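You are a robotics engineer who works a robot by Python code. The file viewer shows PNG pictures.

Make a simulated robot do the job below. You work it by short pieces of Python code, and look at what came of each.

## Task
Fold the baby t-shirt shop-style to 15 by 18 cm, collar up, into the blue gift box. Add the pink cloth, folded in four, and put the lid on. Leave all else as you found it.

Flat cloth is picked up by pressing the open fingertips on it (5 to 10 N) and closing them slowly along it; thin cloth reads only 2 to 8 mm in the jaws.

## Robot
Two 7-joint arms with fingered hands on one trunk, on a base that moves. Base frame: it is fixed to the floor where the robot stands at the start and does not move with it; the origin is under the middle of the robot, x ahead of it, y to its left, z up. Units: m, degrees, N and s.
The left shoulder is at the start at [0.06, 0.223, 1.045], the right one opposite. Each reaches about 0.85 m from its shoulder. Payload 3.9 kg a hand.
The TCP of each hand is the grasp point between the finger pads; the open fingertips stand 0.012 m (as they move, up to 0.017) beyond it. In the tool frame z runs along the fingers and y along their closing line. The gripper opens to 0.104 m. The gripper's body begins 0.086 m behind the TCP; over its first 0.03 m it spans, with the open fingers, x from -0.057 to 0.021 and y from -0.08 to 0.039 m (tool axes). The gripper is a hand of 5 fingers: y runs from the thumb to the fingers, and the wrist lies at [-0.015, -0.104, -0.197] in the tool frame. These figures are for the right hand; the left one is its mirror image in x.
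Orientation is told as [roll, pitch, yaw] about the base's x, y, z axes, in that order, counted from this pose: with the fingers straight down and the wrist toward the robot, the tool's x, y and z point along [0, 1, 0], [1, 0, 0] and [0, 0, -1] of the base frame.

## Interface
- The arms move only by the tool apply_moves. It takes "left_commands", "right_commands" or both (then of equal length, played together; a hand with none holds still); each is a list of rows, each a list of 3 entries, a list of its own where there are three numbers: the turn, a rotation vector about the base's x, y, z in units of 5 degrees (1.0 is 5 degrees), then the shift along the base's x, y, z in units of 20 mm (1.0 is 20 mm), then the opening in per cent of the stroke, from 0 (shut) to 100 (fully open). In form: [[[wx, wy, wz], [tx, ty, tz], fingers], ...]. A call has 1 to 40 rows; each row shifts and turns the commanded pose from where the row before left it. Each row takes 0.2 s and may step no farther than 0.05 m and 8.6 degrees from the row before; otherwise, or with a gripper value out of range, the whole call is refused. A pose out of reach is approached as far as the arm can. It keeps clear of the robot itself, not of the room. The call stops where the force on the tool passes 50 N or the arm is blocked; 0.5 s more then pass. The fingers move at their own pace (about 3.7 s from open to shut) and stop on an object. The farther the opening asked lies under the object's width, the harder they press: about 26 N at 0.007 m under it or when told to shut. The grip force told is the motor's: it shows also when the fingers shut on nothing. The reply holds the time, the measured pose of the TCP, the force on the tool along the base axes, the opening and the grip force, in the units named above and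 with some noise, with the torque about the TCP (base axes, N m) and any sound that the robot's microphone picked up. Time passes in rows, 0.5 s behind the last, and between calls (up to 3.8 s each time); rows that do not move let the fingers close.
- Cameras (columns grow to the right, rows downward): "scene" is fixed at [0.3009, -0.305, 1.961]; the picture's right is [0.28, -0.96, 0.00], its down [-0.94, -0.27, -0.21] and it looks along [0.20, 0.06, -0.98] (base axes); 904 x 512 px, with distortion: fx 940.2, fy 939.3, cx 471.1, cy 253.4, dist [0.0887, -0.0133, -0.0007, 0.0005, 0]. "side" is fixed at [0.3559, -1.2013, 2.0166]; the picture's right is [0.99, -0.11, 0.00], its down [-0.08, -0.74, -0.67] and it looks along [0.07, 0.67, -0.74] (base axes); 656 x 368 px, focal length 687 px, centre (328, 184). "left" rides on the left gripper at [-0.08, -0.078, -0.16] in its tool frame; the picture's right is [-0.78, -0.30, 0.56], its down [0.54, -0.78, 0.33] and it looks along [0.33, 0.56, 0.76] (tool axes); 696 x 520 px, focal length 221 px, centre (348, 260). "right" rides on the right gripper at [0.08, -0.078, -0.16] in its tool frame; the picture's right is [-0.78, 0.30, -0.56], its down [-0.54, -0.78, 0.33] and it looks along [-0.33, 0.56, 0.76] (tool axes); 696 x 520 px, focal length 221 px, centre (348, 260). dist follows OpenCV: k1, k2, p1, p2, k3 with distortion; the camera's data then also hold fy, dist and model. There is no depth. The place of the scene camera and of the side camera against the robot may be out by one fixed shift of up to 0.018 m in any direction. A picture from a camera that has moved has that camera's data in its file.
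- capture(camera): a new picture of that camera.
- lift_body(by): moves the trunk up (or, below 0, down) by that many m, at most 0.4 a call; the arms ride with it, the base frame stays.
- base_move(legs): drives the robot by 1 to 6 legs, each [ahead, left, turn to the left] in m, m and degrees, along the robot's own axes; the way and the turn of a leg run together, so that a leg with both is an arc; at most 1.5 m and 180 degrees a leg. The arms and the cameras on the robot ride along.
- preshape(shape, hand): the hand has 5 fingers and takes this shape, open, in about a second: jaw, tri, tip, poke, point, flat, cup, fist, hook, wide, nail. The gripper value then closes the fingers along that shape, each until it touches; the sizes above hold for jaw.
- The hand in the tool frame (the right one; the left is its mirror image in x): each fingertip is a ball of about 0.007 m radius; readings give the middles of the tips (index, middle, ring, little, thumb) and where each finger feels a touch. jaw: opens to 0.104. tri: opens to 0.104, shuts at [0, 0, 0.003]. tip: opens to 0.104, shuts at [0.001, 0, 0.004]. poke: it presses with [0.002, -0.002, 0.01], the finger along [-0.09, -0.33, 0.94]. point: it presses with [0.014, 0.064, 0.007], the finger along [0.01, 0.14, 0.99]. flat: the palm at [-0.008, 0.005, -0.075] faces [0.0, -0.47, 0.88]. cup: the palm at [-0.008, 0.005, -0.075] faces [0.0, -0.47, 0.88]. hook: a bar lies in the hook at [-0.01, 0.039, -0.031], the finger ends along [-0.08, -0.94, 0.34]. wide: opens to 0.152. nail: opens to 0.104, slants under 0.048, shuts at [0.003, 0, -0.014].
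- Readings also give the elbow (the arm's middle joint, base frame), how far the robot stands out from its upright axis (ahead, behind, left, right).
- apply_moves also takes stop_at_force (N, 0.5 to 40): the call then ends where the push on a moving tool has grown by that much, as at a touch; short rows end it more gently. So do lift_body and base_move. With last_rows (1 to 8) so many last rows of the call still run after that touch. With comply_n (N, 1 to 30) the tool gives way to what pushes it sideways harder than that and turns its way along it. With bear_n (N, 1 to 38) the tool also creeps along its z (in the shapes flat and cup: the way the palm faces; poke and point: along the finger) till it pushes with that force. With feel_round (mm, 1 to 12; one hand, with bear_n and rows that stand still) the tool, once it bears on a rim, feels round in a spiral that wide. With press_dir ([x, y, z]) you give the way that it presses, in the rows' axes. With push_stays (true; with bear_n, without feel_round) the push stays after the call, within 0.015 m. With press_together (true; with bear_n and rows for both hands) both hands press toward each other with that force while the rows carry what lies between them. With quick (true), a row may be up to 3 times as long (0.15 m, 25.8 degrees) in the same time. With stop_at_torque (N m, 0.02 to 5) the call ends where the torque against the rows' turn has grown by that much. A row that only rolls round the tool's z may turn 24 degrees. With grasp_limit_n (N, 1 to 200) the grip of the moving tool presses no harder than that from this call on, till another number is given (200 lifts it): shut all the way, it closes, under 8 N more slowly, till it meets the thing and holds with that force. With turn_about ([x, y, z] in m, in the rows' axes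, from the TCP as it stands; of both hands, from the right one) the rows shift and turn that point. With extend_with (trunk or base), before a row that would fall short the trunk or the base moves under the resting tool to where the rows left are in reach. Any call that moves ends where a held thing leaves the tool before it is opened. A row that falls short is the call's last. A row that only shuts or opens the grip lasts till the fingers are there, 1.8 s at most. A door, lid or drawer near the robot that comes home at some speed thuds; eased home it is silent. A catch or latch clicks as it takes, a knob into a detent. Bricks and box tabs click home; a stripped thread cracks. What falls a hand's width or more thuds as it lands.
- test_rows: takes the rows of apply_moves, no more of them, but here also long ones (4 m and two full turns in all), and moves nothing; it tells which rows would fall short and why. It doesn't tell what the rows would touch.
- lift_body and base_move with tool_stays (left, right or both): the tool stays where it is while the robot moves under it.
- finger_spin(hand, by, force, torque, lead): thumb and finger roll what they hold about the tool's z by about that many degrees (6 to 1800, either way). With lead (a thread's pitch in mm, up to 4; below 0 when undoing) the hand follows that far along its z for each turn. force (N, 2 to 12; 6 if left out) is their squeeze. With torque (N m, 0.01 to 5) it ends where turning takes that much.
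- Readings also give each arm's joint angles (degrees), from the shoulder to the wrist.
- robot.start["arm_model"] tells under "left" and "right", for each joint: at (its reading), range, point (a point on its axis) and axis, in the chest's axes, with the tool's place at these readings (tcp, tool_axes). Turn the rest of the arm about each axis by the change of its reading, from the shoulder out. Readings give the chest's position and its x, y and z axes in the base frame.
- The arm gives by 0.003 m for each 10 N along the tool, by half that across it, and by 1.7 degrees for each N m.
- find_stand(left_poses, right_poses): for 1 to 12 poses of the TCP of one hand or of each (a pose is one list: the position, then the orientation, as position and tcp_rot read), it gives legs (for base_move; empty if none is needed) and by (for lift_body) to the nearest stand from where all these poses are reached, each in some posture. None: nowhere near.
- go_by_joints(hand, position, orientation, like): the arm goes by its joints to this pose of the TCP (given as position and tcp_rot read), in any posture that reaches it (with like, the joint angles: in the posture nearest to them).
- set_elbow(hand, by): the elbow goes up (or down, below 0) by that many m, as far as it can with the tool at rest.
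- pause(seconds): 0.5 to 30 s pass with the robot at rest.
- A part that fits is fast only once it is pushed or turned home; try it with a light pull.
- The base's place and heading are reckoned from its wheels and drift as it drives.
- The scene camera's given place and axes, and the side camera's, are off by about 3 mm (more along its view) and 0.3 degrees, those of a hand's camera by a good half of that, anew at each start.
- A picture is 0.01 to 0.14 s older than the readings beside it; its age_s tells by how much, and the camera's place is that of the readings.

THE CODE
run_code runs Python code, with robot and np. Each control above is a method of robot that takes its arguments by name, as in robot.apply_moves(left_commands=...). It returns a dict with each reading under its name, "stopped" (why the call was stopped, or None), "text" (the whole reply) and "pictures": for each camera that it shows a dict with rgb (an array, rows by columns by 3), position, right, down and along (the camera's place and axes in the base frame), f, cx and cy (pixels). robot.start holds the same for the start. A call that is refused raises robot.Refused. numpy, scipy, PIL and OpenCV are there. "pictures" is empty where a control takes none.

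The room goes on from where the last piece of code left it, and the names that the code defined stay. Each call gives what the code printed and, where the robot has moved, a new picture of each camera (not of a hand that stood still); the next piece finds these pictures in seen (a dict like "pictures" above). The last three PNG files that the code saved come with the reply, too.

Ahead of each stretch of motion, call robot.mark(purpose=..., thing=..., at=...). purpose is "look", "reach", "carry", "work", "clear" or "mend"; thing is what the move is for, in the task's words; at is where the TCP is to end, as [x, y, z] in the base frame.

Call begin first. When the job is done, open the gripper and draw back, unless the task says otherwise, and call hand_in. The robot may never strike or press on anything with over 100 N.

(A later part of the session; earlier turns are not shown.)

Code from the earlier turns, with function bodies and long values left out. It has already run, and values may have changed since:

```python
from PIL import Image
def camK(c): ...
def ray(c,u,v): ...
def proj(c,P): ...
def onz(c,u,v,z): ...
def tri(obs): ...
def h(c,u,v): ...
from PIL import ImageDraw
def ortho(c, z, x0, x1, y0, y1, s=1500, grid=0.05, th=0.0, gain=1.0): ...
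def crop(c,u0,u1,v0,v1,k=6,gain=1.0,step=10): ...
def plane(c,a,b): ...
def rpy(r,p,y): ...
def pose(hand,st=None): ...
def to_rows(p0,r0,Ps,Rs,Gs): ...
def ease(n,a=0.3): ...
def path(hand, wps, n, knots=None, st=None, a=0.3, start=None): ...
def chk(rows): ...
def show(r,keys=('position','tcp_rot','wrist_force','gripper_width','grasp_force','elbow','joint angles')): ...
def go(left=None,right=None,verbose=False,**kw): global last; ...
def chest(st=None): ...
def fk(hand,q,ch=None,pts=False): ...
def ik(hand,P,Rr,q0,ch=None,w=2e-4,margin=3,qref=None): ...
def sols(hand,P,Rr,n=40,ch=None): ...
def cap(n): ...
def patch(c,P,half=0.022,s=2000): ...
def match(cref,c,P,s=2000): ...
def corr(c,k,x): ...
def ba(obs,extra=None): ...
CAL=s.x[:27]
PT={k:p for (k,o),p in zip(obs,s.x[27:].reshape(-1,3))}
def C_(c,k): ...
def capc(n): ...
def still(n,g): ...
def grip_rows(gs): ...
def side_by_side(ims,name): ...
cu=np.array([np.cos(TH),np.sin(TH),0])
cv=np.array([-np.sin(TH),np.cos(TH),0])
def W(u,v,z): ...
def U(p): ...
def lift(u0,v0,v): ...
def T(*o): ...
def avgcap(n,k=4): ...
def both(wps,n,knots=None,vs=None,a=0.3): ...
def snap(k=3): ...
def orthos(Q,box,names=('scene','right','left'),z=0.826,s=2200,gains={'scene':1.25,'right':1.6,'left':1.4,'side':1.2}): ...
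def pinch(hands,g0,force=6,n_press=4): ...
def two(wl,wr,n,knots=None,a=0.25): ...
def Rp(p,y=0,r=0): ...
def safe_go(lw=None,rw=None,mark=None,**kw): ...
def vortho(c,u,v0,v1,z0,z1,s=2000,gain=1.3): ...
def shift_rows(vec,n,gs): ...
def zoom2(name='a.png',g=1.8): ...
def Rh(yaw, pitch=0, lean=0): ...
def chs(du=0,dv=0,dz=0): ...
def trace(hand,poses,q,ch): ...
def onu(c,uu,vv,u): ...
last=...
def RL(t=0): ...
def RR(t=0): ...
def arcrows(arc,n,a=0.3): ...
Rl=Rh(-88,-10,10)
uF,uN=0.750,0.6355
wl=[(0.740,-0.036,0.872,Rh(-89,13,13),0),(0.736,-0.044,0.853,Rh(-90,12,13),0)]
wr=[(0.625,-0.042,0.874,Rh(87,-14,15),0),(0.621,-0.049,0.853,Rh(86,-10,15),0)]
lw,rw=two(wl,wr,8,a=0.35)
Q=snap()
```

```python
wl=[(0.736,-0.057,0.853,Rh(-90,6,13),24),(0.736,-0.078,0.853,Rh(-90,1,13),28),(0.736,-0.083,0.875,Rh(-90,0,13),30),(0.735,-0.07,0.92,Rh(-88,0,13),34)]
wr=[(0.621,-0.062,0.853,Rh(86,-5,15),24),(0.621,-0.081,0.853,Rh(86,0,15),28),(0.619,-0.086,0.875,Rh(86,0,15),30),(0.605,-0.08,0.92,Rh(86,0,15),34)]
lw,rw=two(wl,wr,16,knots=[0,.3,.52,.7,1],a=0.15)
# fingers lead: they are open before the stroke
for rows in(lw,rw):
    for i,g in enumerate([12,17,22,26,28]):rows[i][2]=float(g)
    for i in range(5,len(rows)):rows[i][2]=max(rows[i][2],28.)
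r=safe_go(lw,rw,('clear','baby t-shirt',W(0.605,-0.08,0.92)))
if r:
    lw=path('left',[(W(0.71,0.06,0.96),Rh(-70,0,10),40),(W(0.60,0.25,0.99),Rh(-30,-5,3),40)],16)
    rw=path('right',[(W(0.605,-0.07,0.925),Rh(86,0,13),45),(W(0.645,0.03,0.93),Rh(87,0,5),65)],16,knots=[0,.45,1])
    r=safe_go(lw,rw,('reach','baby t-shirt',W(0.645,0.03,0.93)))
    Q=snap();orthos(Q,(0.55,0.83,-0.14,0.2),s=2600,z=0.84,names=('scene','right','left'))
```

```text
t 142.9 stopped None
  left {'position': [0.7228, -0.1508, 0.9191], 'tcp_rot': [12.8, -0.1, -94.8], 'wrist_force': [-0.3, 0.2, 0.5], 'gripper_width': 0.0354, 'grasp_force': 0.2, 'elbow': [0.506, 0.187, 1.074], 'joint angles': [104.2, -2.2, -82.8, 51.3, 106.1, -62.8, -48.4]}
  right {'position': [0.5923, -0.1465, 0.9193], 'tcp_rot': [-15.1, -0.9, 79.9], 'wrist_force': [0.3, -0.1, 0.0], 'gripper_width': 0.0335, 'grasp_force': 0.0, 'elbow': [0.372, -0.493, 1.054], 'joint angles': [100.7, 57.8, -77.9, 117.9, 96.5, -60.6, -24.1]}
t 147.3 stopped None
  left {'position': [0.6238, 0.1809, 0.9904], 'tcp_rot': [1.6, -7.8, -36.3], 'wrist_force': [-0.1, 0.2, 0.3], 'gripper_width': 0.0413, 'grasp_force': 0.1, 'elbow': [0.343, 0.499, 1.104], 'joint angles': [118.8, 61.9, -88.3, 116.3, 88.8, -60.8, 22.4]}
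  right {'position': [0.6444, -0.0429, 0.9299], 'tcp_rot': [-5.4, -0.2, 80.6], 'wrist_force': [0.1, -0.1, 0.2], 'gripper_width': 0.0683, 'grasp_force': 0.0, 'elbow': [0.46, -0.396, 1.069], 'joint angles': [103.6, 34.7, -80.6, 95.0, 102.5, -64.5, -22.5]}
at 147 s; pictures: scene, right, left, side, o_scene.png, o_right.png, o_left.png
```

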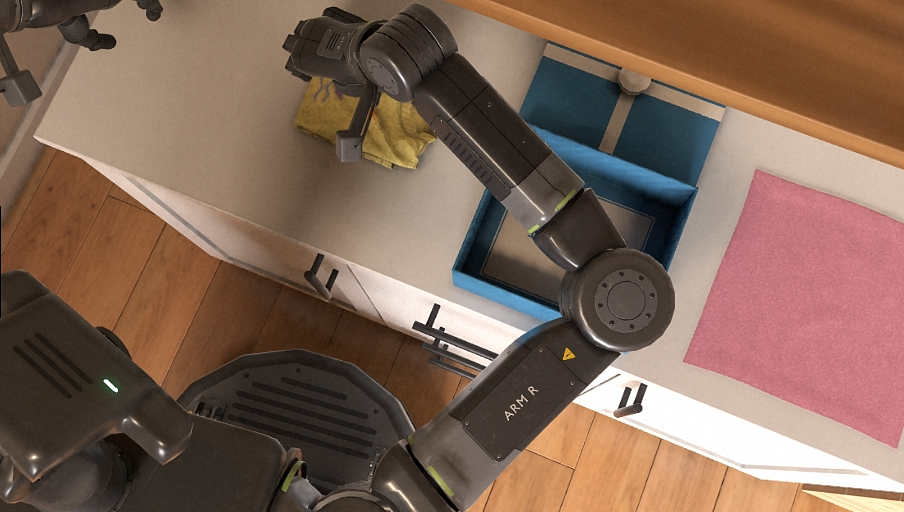

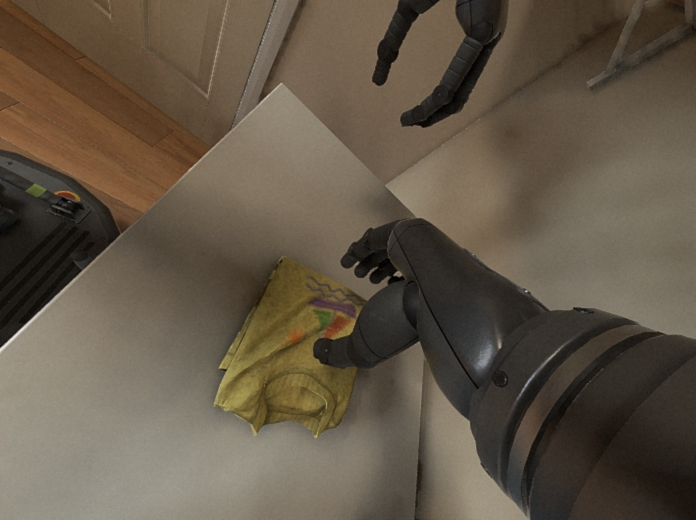

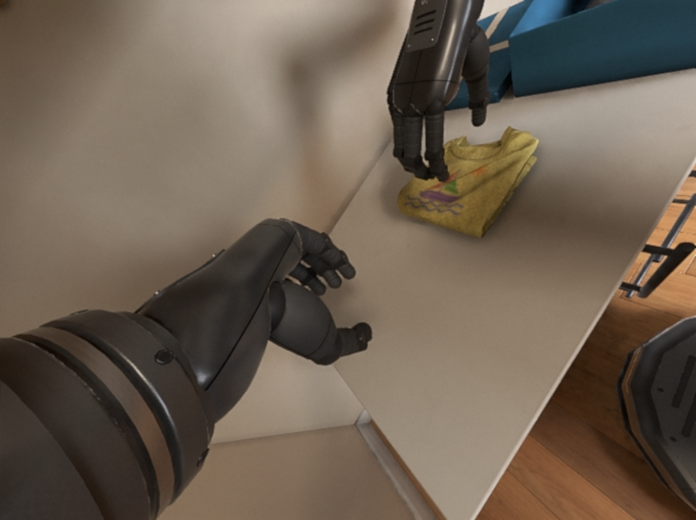

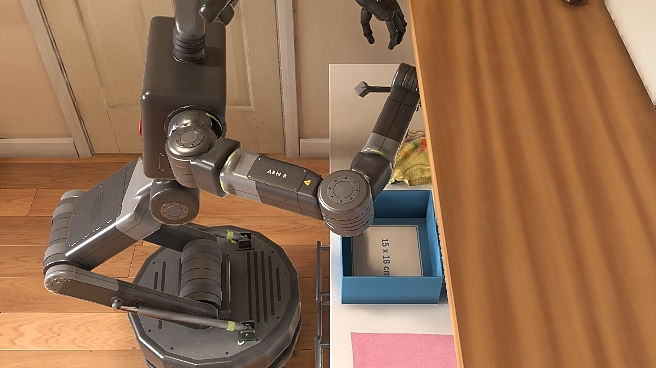

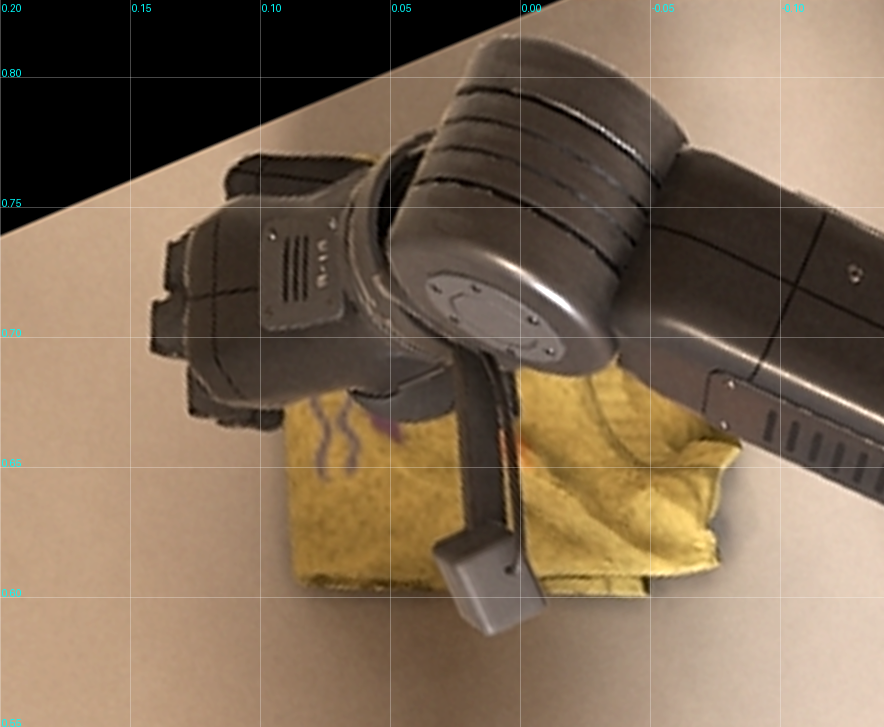

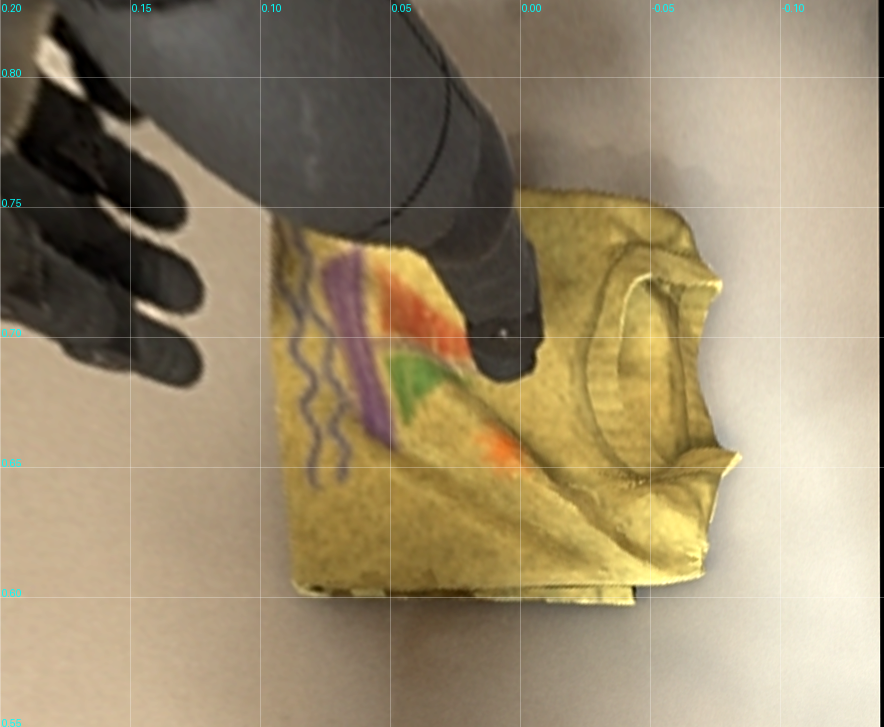

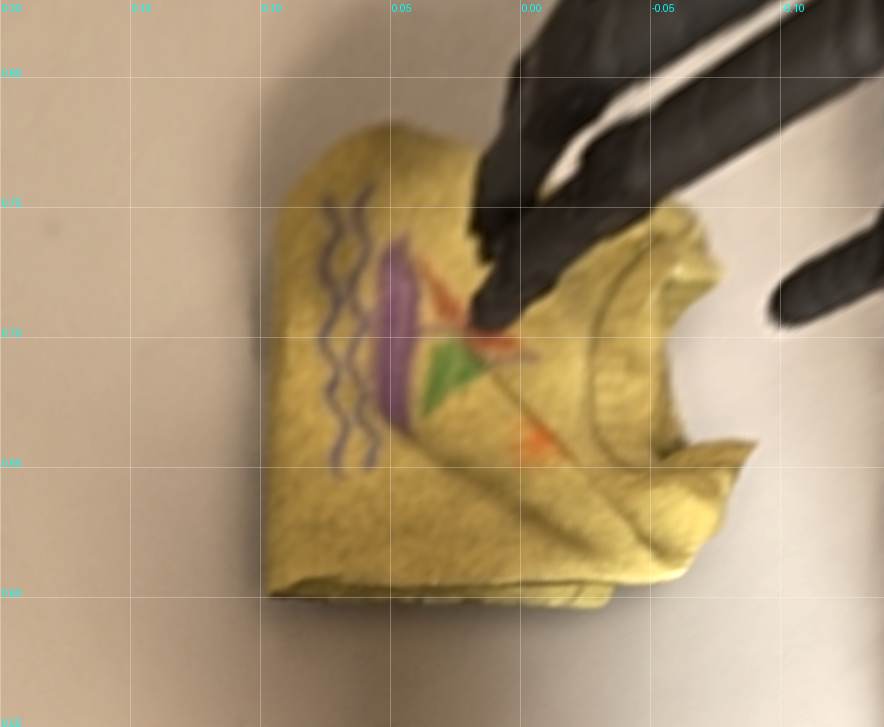

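```python
Rt=Rh(92,7,0)
rw=path('right',[(W(0.676,0.078,0.895),Rh(91,5,1),48),(W(0.684,0.086,0.868),Rt,46),(W(0.684,0.086,0.846),Rt,46)],13)
r=safe_go(None,rw,('reach','baby t-shirt',W(0.684,0.063,0.835)))
r=go(right=still(7,46)+shift_rows(-0.020*cv,8,[41,36,31,26,21,16,0,0])+still(3,0),bear_n=6,grasp_limit_n=14)
print(last['right_fingertips'])
Q=snap();side_by_side([crop(Q['left'],360,560,80,260,k=5,step=20,gain=1.6),crop(Q['right'],236,416,220,400,k=5,step=20,gain=2)],'a.png')
```

```text
t 150.1 stopped None
  left {'position': [0.6241, 0.1811, 0.9903], 'tcp_rot': [1.6, -7.8, -36.3], 'wrist_force': [-0.2, 0.1, 0.4], 'gripper_width': 0.0413, 'grasp_force': 0.0, 'elbow': [0.343, 0.499, 1.104], 'joint angles': [118.9, 61.8, -88.3, 116.3, 88.8, -60.8, 22.5]}
  right {'position': [0.6895, 0.0094, 0.8463], 'tcp_rot': [0.4, 6.9, 85.8], 'wrist_force': [0.5, -0.4, 0.0], 'gripper_width': 0.0486, 'grasp_force': 0.1, 'elbow': [0.5, -0.302, 1.038], 'joint angles': [98.0, 16.8, -84.9, 70.1, 103.8, -68.6, -35.3]}
t 154.2 stopped None
  left {'position': [0.6238, 0.1812, 0.9902], 'tcp_rot': [1.6, -7.8, -36.3], 'wrist_force': [-0.1, 0.0, 0.4], 'gripper_width': 0.0413, 'grasp_force': 0.0, 'elbow': [0.344, 0.499, 1.104], 'joint angles': [118.8, 61.8, -88.4, 116.2, 88.8, -60.8, 22.4]}
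  right {'position': [0.6868, -0.011, 0.8328], 'tcp_rot': [0.2, 6.8, 85.8], 'wrist_force': [0.3, 1.5, 7.0], 'gripper_width': 0.0135, 'grasp_force': 13.9, 'elbow': [0.494, -0.321, 1.028], 'joint angles': [96.1, 20.2, -84.5, 72.8, 102.9, -68.0, -36.4]}
[[0.0066, 0.0134, 0.0022], [-0.0117, 0.0128, 0.0023], [-0.0282, 0.0103, 0.0009], [-0.0423, 0.0113, -0.0123], [0.0023, -0.0064, 0.0006]]
at 154 s; pictures: scene, right, side, a.png
```

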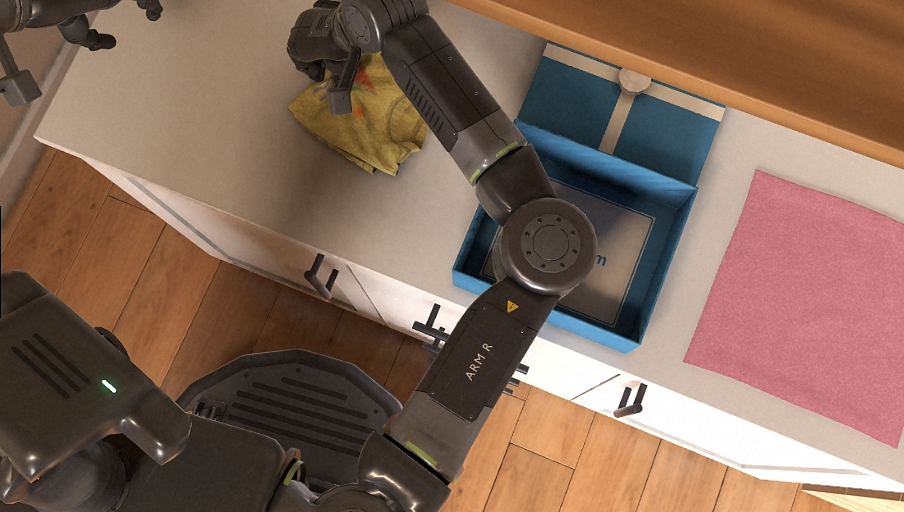

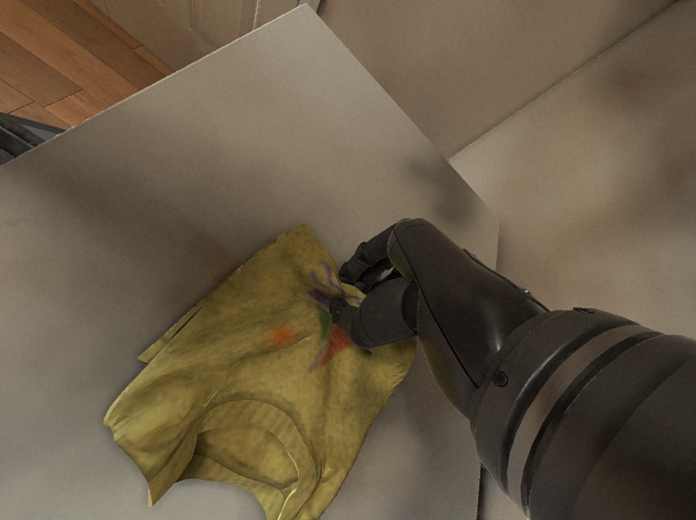

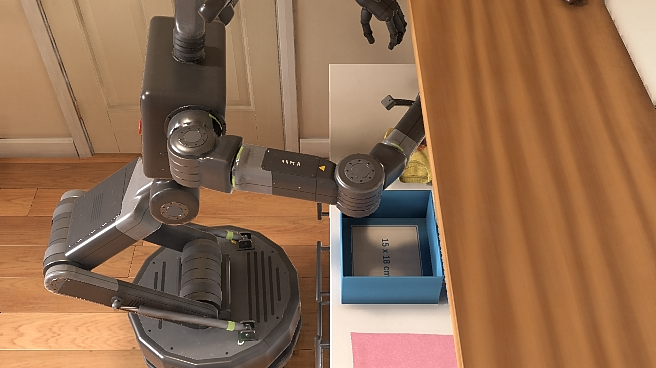

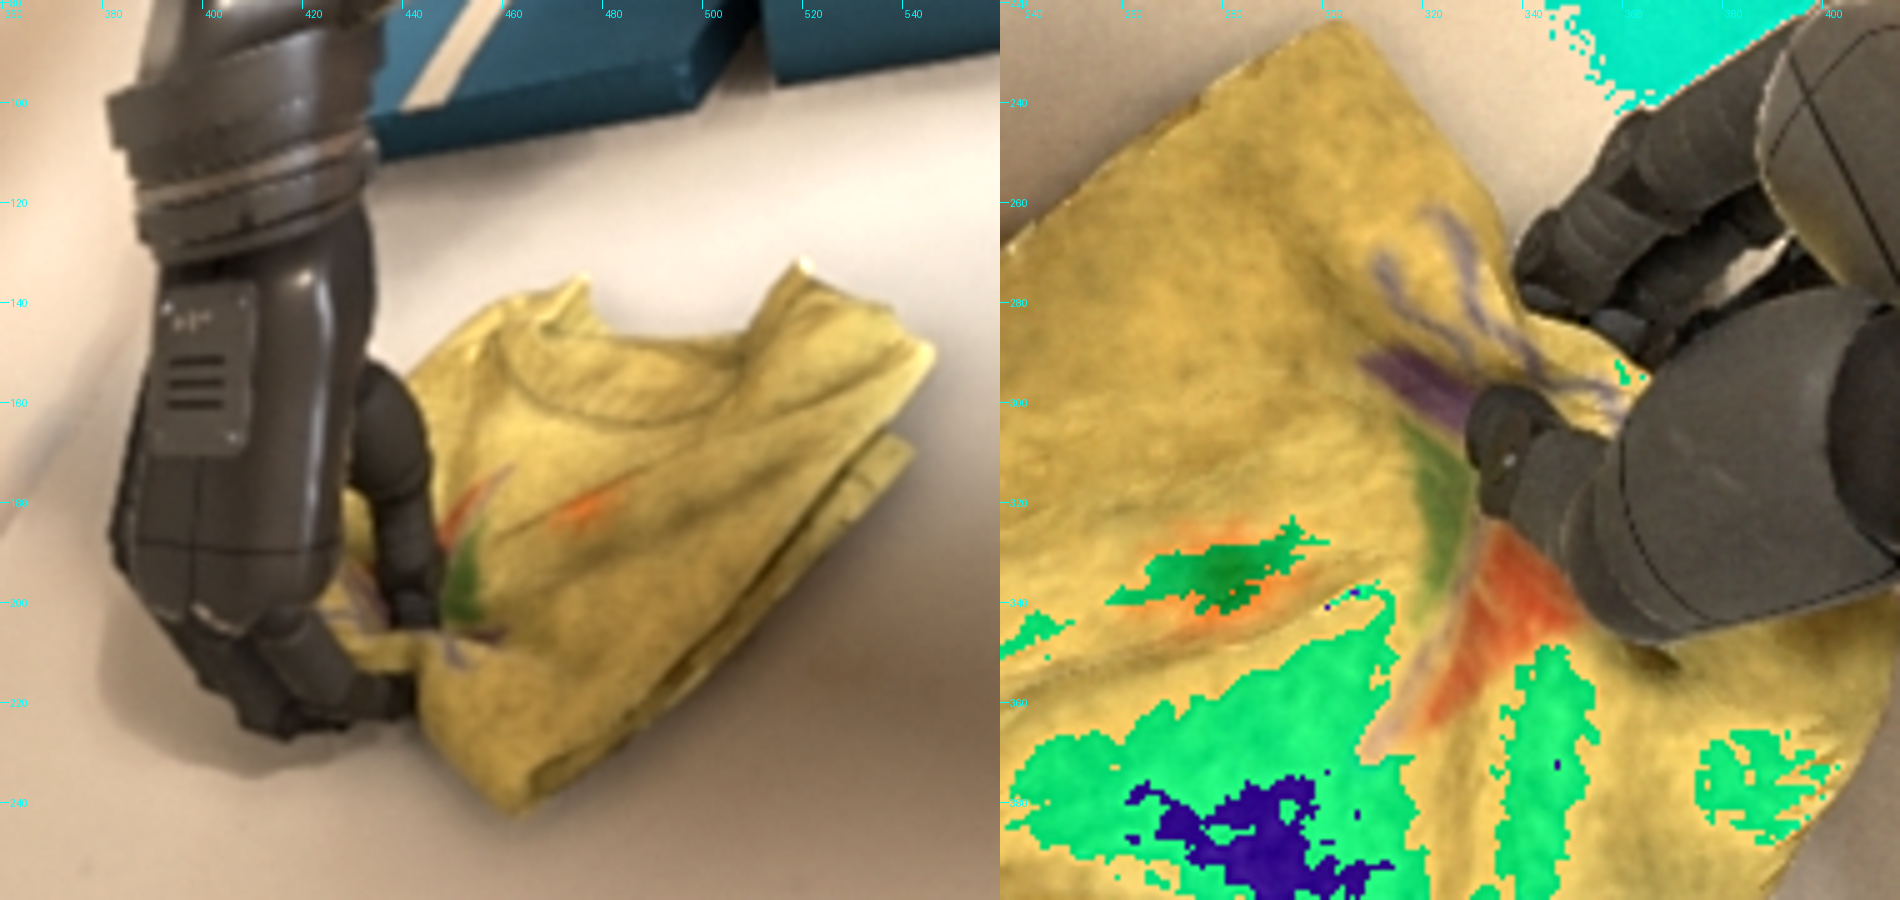

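```python
orthos(Q,(0.53,0.83,-0.14,0.2),s=2400,z=0.84,names=('scene','right','left'))
```

```text
at 154 s; pictures: o_scene.png, o_right.png, o_left.png
```

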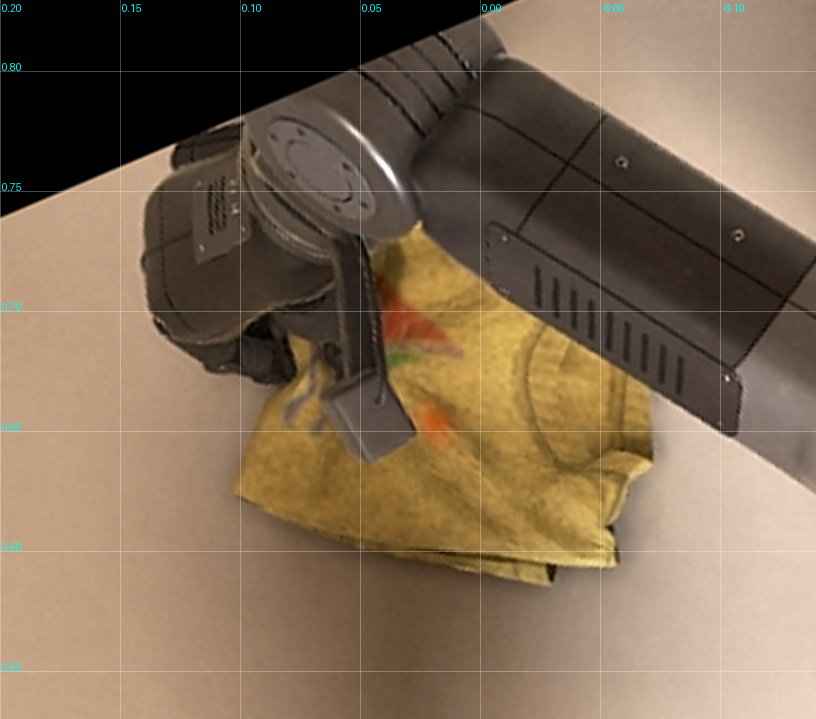

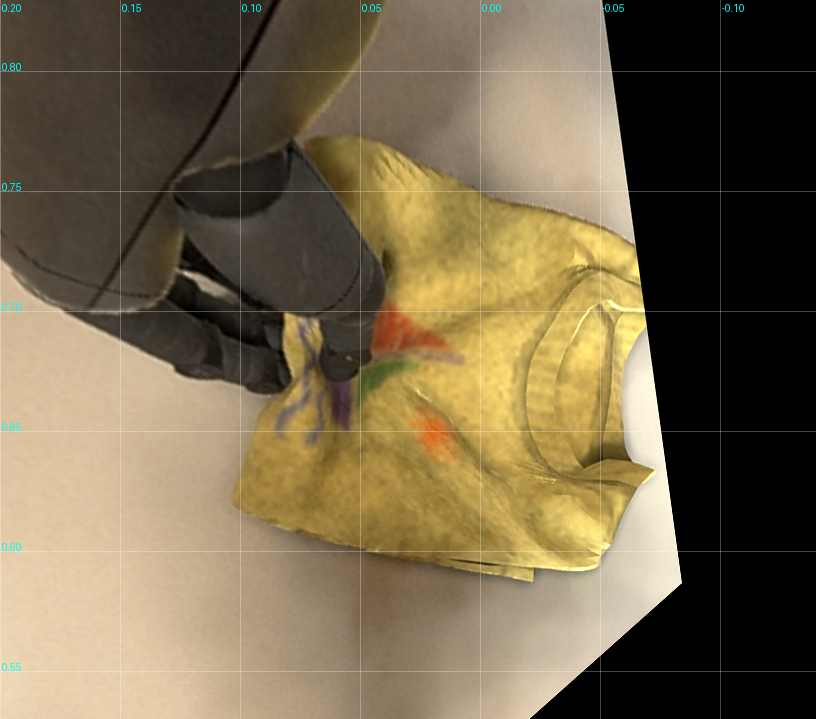

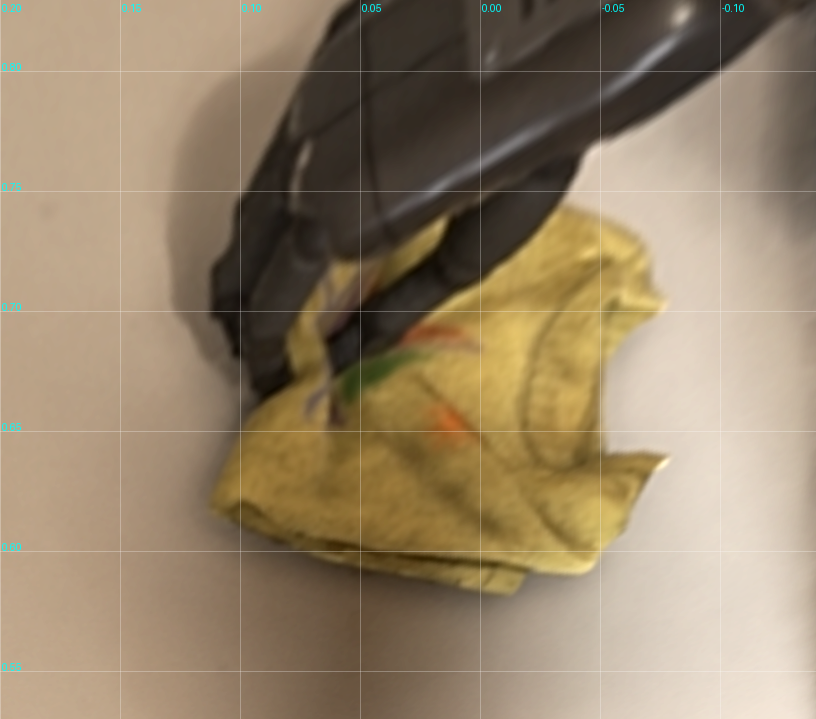

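```python
rw=path('right',[(W(0.678,0.05,0.88),Rh(92,6,2),0),(W(0.66,0.005,0.945),Rh(91,3,7),0),(W(0.62,-0.06,1.015),Rh(90,-3,11),0)],18)
r=safe_go(None,rw,('carry','baby t-shirt',W(0.597,-0.23,0.84)))
Q=snap()
side_by_side([crop(Q['left'],380,640,0,240,k=4,step=20,gain=1.5),crop(Q['side'],350,440,80,195,k=8,gain=1.3)],'a.png')
```

```text
t 158.0 stopped None
  left {'position': [0.6242, 0.1804, 0.9903], 'tcp_rot': [1.6, -7.8, -36.3], 'wrist_force': [0.0, 0.2, 0.4], 'gripper_width': 0.0413, 'grasp_force': 0.1, 'elbow': [0.343, 0.499, 1.104], 'joint angles': [118.7, 61.8, -88.4, 116.2, 88.8, -60.6, 22.4]}
  right {'position': [0.6091, -0.1304, 1.0112], 'tcp_rot': [-10.9, -2.7, 84.0], 'wrist_force': [0.4, 0.0, -0.5], 'gripper_width': 0.0062, 'grasp_force': 13.7, 'elbow': [0.404, -0.463, 1.085], 'joint angles': [107.8, 49.6, -71.6, 103.4, 110.8, -72.4, -30.2]}
at 159 s; pictures: scene, right, side, a.png
```

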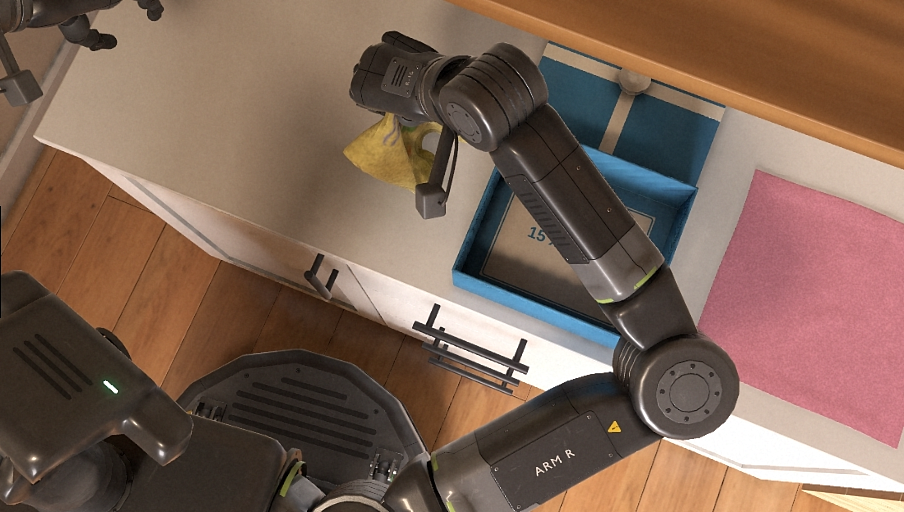

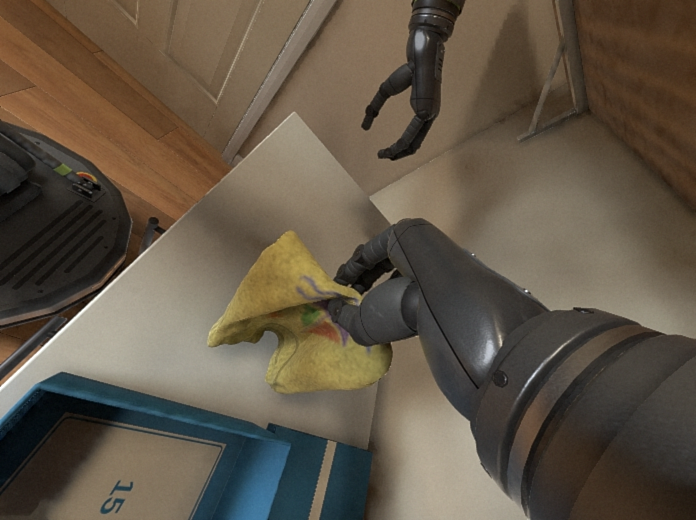

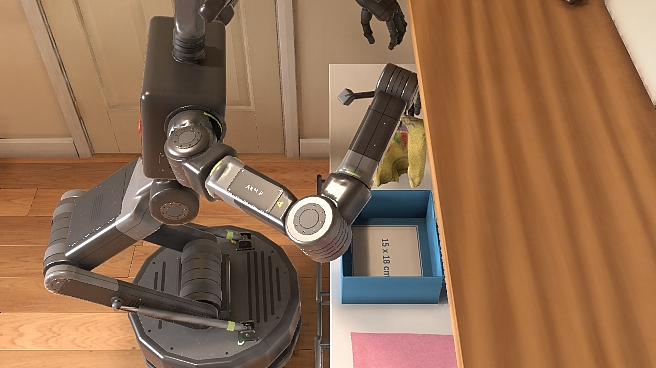

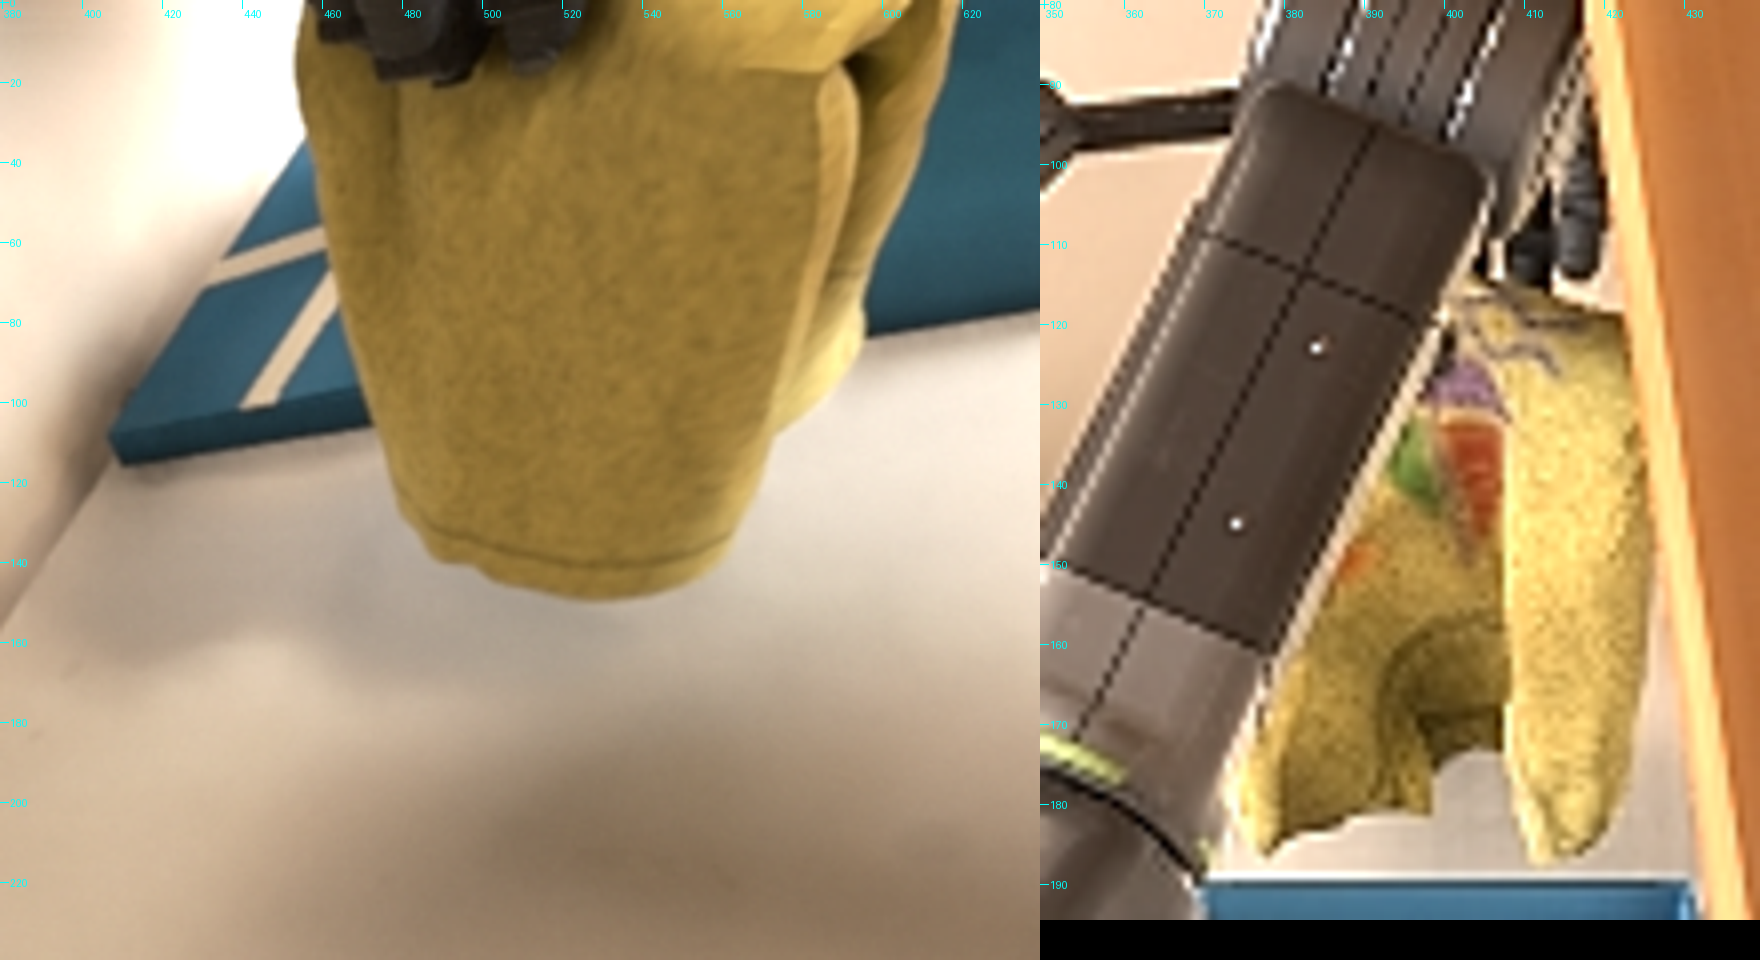

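```python
print('tcp',U(last['right_position']))
print('far shoulder',T(('side',412,186),('right',273,391)))
print('near shoulder',T(('side',378,186),('right',208,343)))
print('near neck pt',T(('side',397,181),('right',257,343)))
print('back neck',T(('side',405,173),('right',272,332)))
print('near fold corner',T(('scene',343,153),('right',291,231)))
for v in(-0.02,-0.04,-0.06):
    o,rr=ray(Q['left'],530,149);print('hem',U(o+rr*(v-o@cv)/(rr@cv)))
crop(Q['right'],190,410,210,410,k=6,step=20,gain=1.7).save('a.png')
```

```text
tcp [ 0.6198 -0.0617  1.0112]
far shoulder (array([ 0.6599, -0.1352,  0.8866]), array([0.0027, 0.0027]))
near shoulder (array([ 0.5826, -0.1123,  0.8572]), array([0.0027, 0.0027]))
near neck pt (array([ 0.631 , -0.0913,  0.8537]), array([0.0014, 0.0014]))
back neck (array([ 0.6474, -0.0691,  0.8536]), array([0.0027, 0.0027]))
near fold corner (array([ 0.5561, -0.0262,  0.9968]), array([0.0015, 0.0015]))
hem [ 0.5977 -0.02    0.8693]
hem [ 0.6079 -0.04    0.8477]
hem [ 0.618 -0.06   0.826]
at 159 s; pictures: a.png
```

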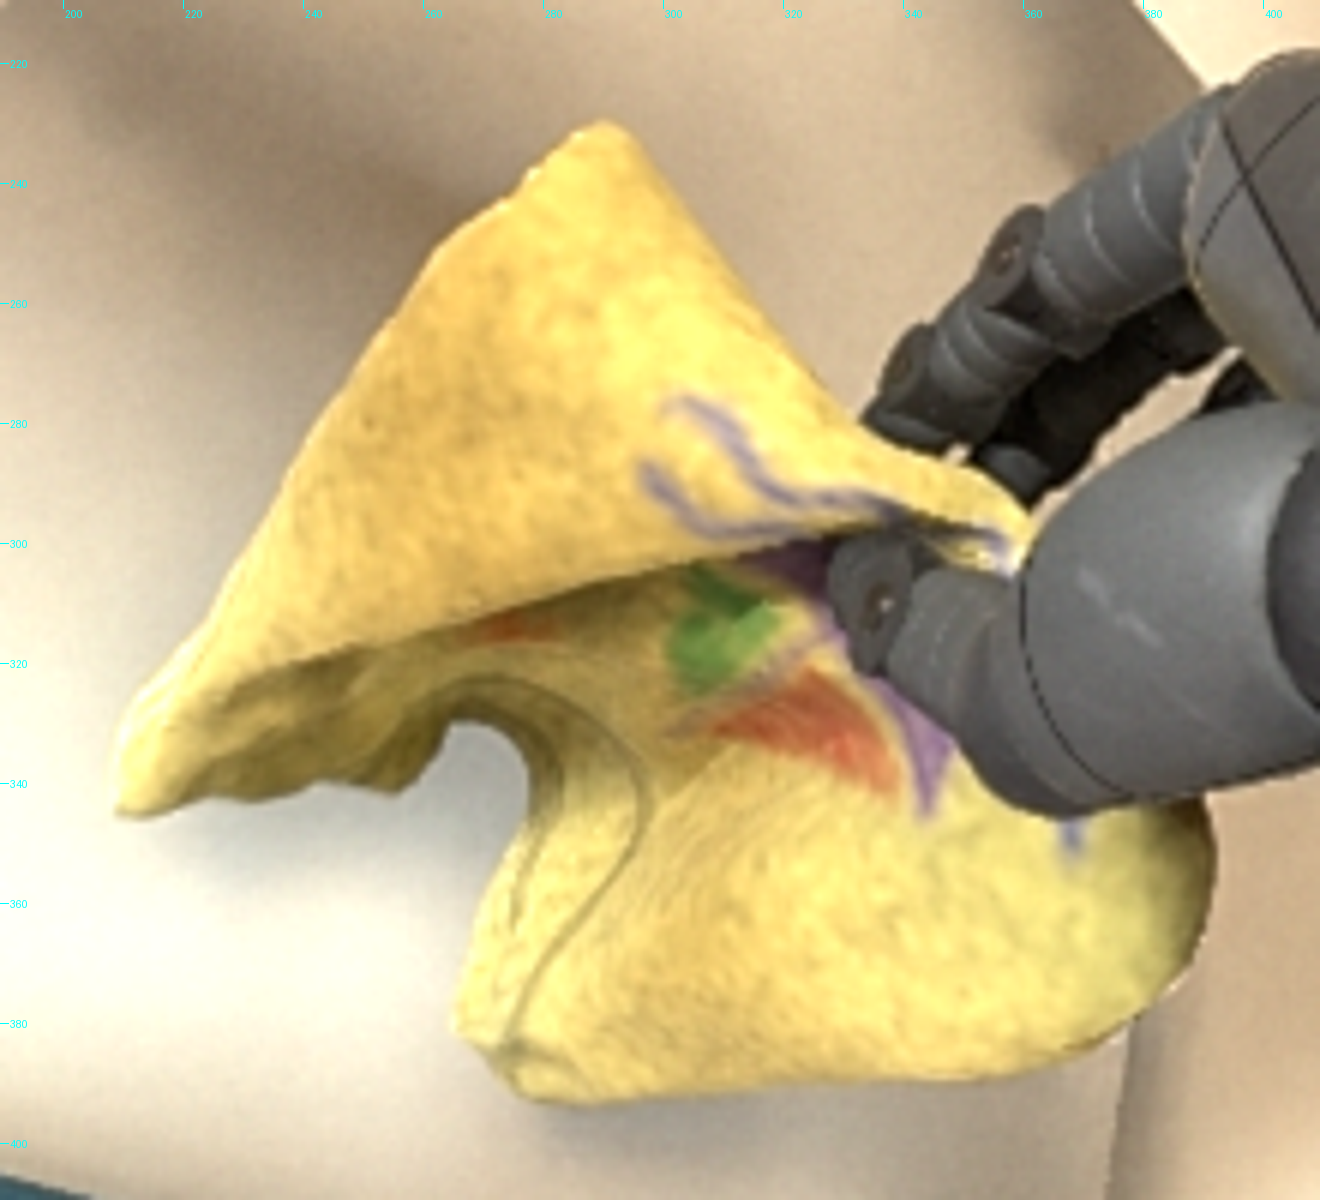

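```python
rw=path('right',[(W(0.59,-0.045,1.055),Rh(89,-8,13),0),(W(0.565,-0.03,1.092),Rh(88,-12,15),0)],10)
r=safe_go(None,rw,('carry','baby t-shirt',W(0.565,-0.47,1.092)))
if r and not r['stopped']:
    J=fk('right',last['right_joint angles'],pts=True)[2];print('wrist',U(J[5]));J=fk('left',last['left_joint angles'],pts=True)[2];print('lwrist',U(J[5]))
    hd=np.radians(last['robot x, y, heading'][2]);d=-0.44*cv
    leg=[float(d[0]*np.cos(hd)+d[1]*np.sin(hd)),float(-d[0]*np.sin(hd)+d[1]*np.cos(hd)),0.0];print(leg)
    r=robot.base_move(legs=[leg]);last={**last,**r};show(r);print(last['robot x, y, heading'],U(last['right_position']))
```

```text
t 161.2 stopped None
  left {'position': [0.624, 0.1804, 0.9904], 'tcp_rot': [1.6, -7.8, -36.3], 'wrist_force': [0.2, 0.2, 0.2], 'gripper_width': 0.0413, 'grasp_force': 0.1, 'elbow': [0.343, 0.499, 1.104], 'joint angles': [118.8, 61.8, -88.4, 116.2, 88.8, -60.7, 22.3]}
  right {'position': [0.5579, -0.0928, 1.0923], 'tcp_rot': [-15.1, -12.3, 84.7], 'wrist_force': [-0.1, 0.4, -0.2], 'gripper_width': 0.0065, 'grasp_force': 13.7, 'elbow': [0.393, -0.469, 1.109], 'joint angles': [114.0, 50.9, -65.6, 111.3, 114.2, -67.3, -19.8]}
wrist [ 0.5292 -0.1716  1.2611]
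lwrist [0.4904 0.3242 1.1726]
[-0.048283096880059925, -0.437342820400279, 0.0]
t 164.1 stopped None
  left {'position': [0.5762, -0.2541, 0.9894], 'tcp_rot': [1.5, -7.8, -35.8], 'wrist_force': [0.1, 0.1, 0.4], 'gripper_width': 0.0413, 'grasp_force': 0.1, 'elbow': [0.293, 0.061, 1.103], 'joint angles': [118.7, 61.8, -88.4, 116.2, 88.8, -60.7, 22.3]}
  right {'position': [0.5123, -0.528, 1.0921], 'tcp_rot': [-15.1, -12.2, 85.1], 'wrist_force': [-0.2, 0.2, 0.0], 'gripper_width': 0.0065, 'grasp_force': 14.3, 'elbow': [0.349, -0.907, 1.109], 'joint angles': [114.0, 50.9, -65.6, 111.2, 114.2, -67.2, -19.9]}
[0.0707, -0.4376, 0.7] [ 0.568  -0.4676  1.0921]
at 164 s; pictures: scene, right, left, side
```

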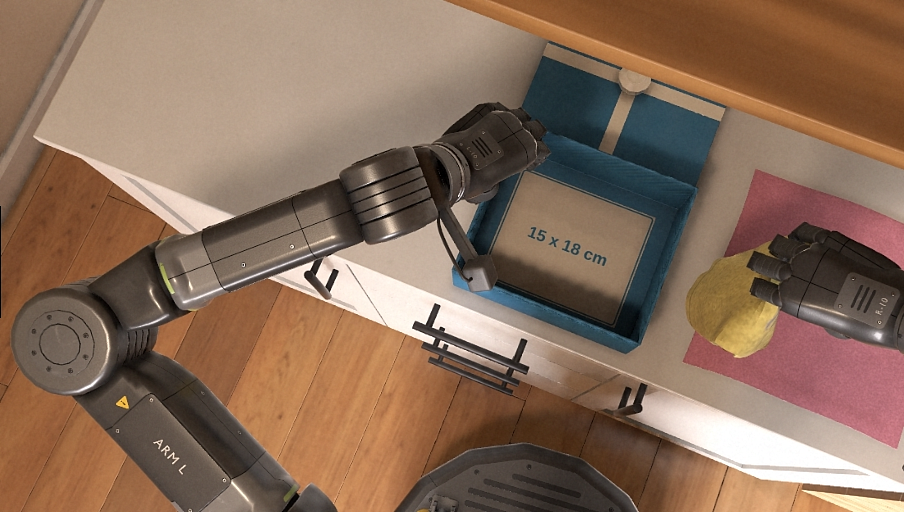

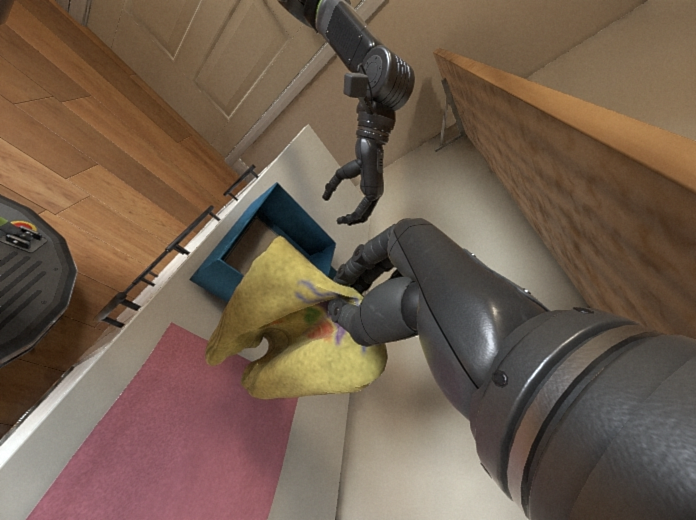

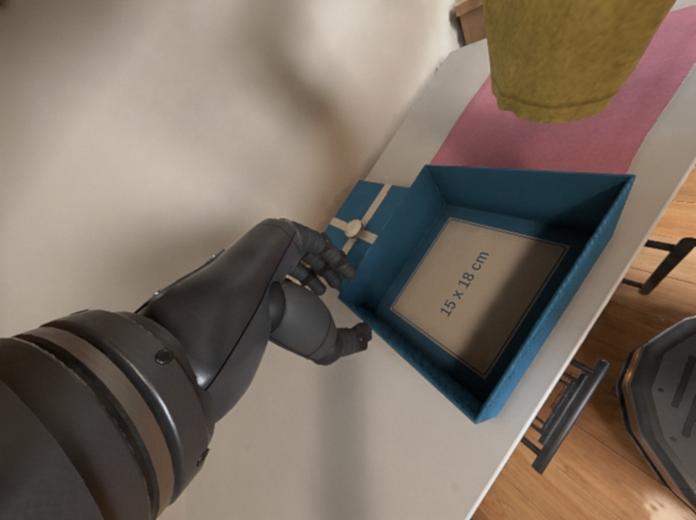

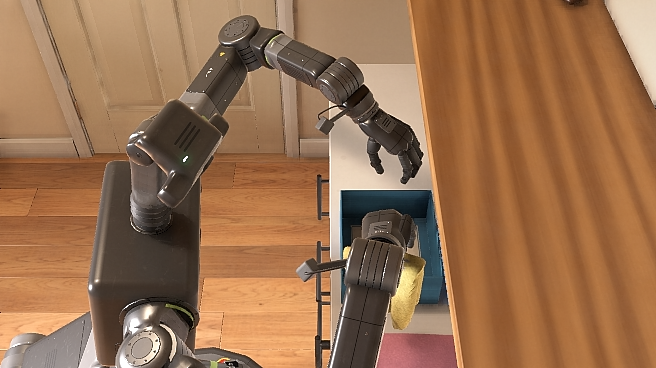

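```python
Q=snap()
def corner_sheet(items,name='a.png',half=14,k=10,gain=1.6):
    ims=[]
    for c,P in items:
        uu,vv=proj(c,P)[0];u0,v0=int(round(uu))-half,int(round(vv))-half
        H,Wd=c['rgb'].shape[:2];u0=min(max(u0,0),Wd-2*half);v0=min(max(v0,0),H-2*half)
        I=crop(c,u0,u0+2*half,v0,v0+2*half,k=k,gain=gain,step=5);d=ImageDraw.Draw(I)
        x,y=(uu-u0+.5)*k,(vv-v0+.5)*k;d.ellipse([x-3,y-3,x+3,y+3],outline=(255,0,0));ims.append(I)
    n=min(len(ims),6);rows=-(-len(ims)//n);S_=Image.new('RGB',(n*ims[0].width,rows*ims[0].height))
    for i,I in enumerate(ims):S_.paste(I,((i%n)*I.width,(i//n)*I.height))
    S_.save(name)
B={k[-2:]:PT[k] for k in PT if k.startswith('box top')}
corner_sheet([(Q['left'],B[k]) for k in('NL','FL','FR','NR')]+[(Q['right'],B[k]) for k in('NL','FL','NR')]+[(Q['right'],PT['pink NL']),(Q['left'],PT['knob'])]+[(Q['scene'],B[k]) for k in('NL','NR','FR')])
for n,k,uv in[('left','NL',(475,423)),('left','FL',(337,295)),('left','FR',(424,165)),('left','NR',(635,175)),('right','NR',(190,279)),('right','NL',(277,182)),('right','FL',(336,243))]:
    print(n,k,U(onz(Q[n],*uv,0.915)),U(B[k]))
```

```text
left NL [ 0.4972 -0.168   0.915 ] [ 0.4998 -0.1751  0.9161]
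left FL [ 0.693  -0.1684  0.915 ] [ 0.6932 -0.1736  0.9141]
left FR [ 0.6933 -0.3891  0.915 ] [ 0.6941 -0.3969  0.9147]
left NR [ 0.4987 -0.3916  0.915 ] [ 0.5011 -0.3984  0.916 ]
right NR [ 0.4865 -0.4354  0.915 ] [ 0.5011 -0.3984  0.916 ]
right NL [ 0.4957 -0.169   0.915 ] [ 0.4998 -0.1751  0.9161]
right FL [ 0.6888 -0.1665  0.915 ] [ 0.6932 -0.1736  0.9141]
at 166 s; pictures: a.png
```

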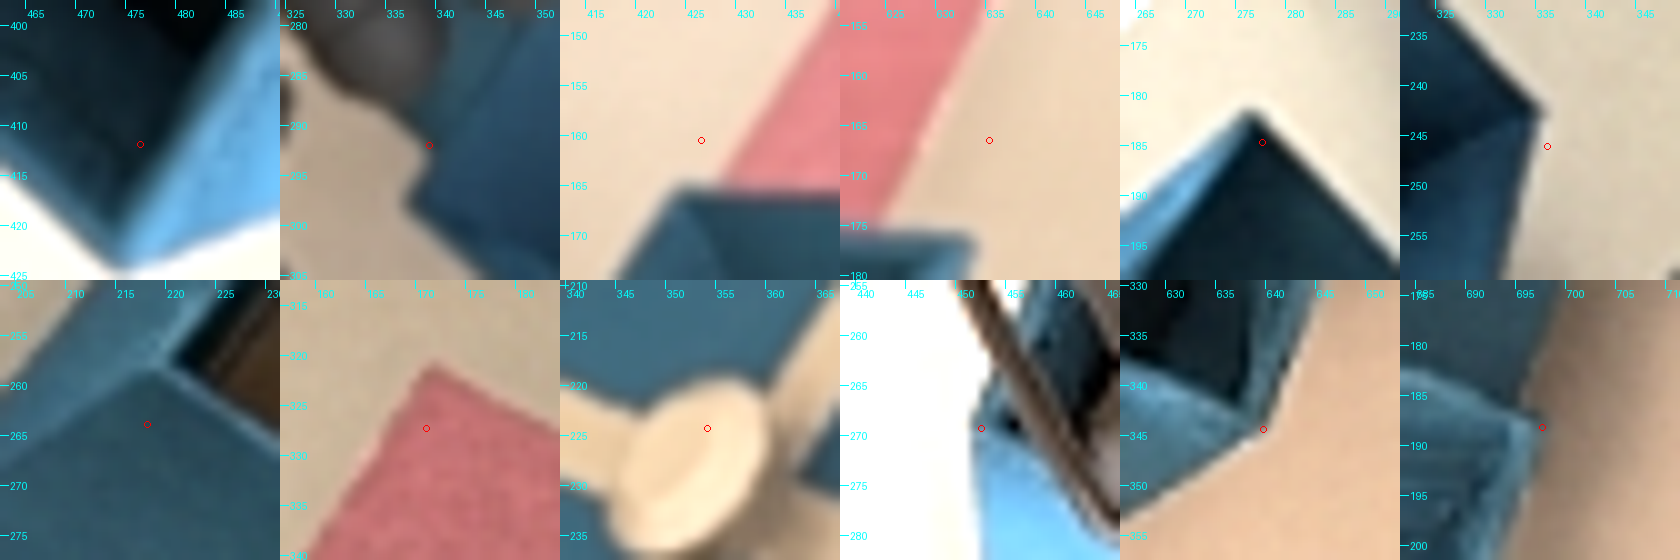

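```python
ODO=-0.002*cu+0.007*cv
def C_(c,k):
    c=corr(c,k,CAL)
    if k in('scene','side'):c['position']=c['position']+ODO
    return c
rw=path('right',[(W(0.58,-0.466,1.035),Rh(98,-3,11),0),(W(0.585,-0.44,1.005),Rh(103,4,8),0),(W(0.586,-0.39,0.997),Rh(103,8,6),0),(W(0.586,-0.338,0.973),Rh(102,10,4),0)],22,a=0.22)
lw=path('left',[(W(0.585,-0.03,1.0),Rh(-35,-5,3),40)],14);lw+=still(8,40)
r=safe_go(lw,rw,('carry','baby t-shirt',W(0.586,-0.228,0.838)))
Q=snap()
side_by_side([crop(Q['left'],370,630,0,260,k=3,step=20,gain=1.5),crop(Q['right'],130,430,190,490,k=3,step=20,gain=1.5)],'a.png')
```

```text
t 170.6 stopped None
  left {'position': [0.5783, -0.0956, 1.0002], 'tcp_rot': [1.9, -7.5, -41.6], 'wrist_force': [-0.2, 0.1, 0.3], 'gripper_width': 0.0413, 'grasp_force': 0.0, 'elbow': [0.221, 0.095, 1.074], 'joint angles': [113.9, 76.5, -81.8, 100.3, 108.3, -67.7, -17.4]}
  right {'position': [0.545, -0.4015, 0.9727], 'tcp_rot': [-4.1, 10.6, 94.9], 'wrist_force': [0.3, -0.5, -0.5], 'gripper_width': 0.0062, 'grasp_force': 13.7, 'elbow': [0.446, -0.745, 1.115], 'joint angles': [111.3, 17.9, -80.3, 88.6, 107.4, -77.3, -23.3]}
at 171 s; pictures: scene, right, left, side, a.png
```

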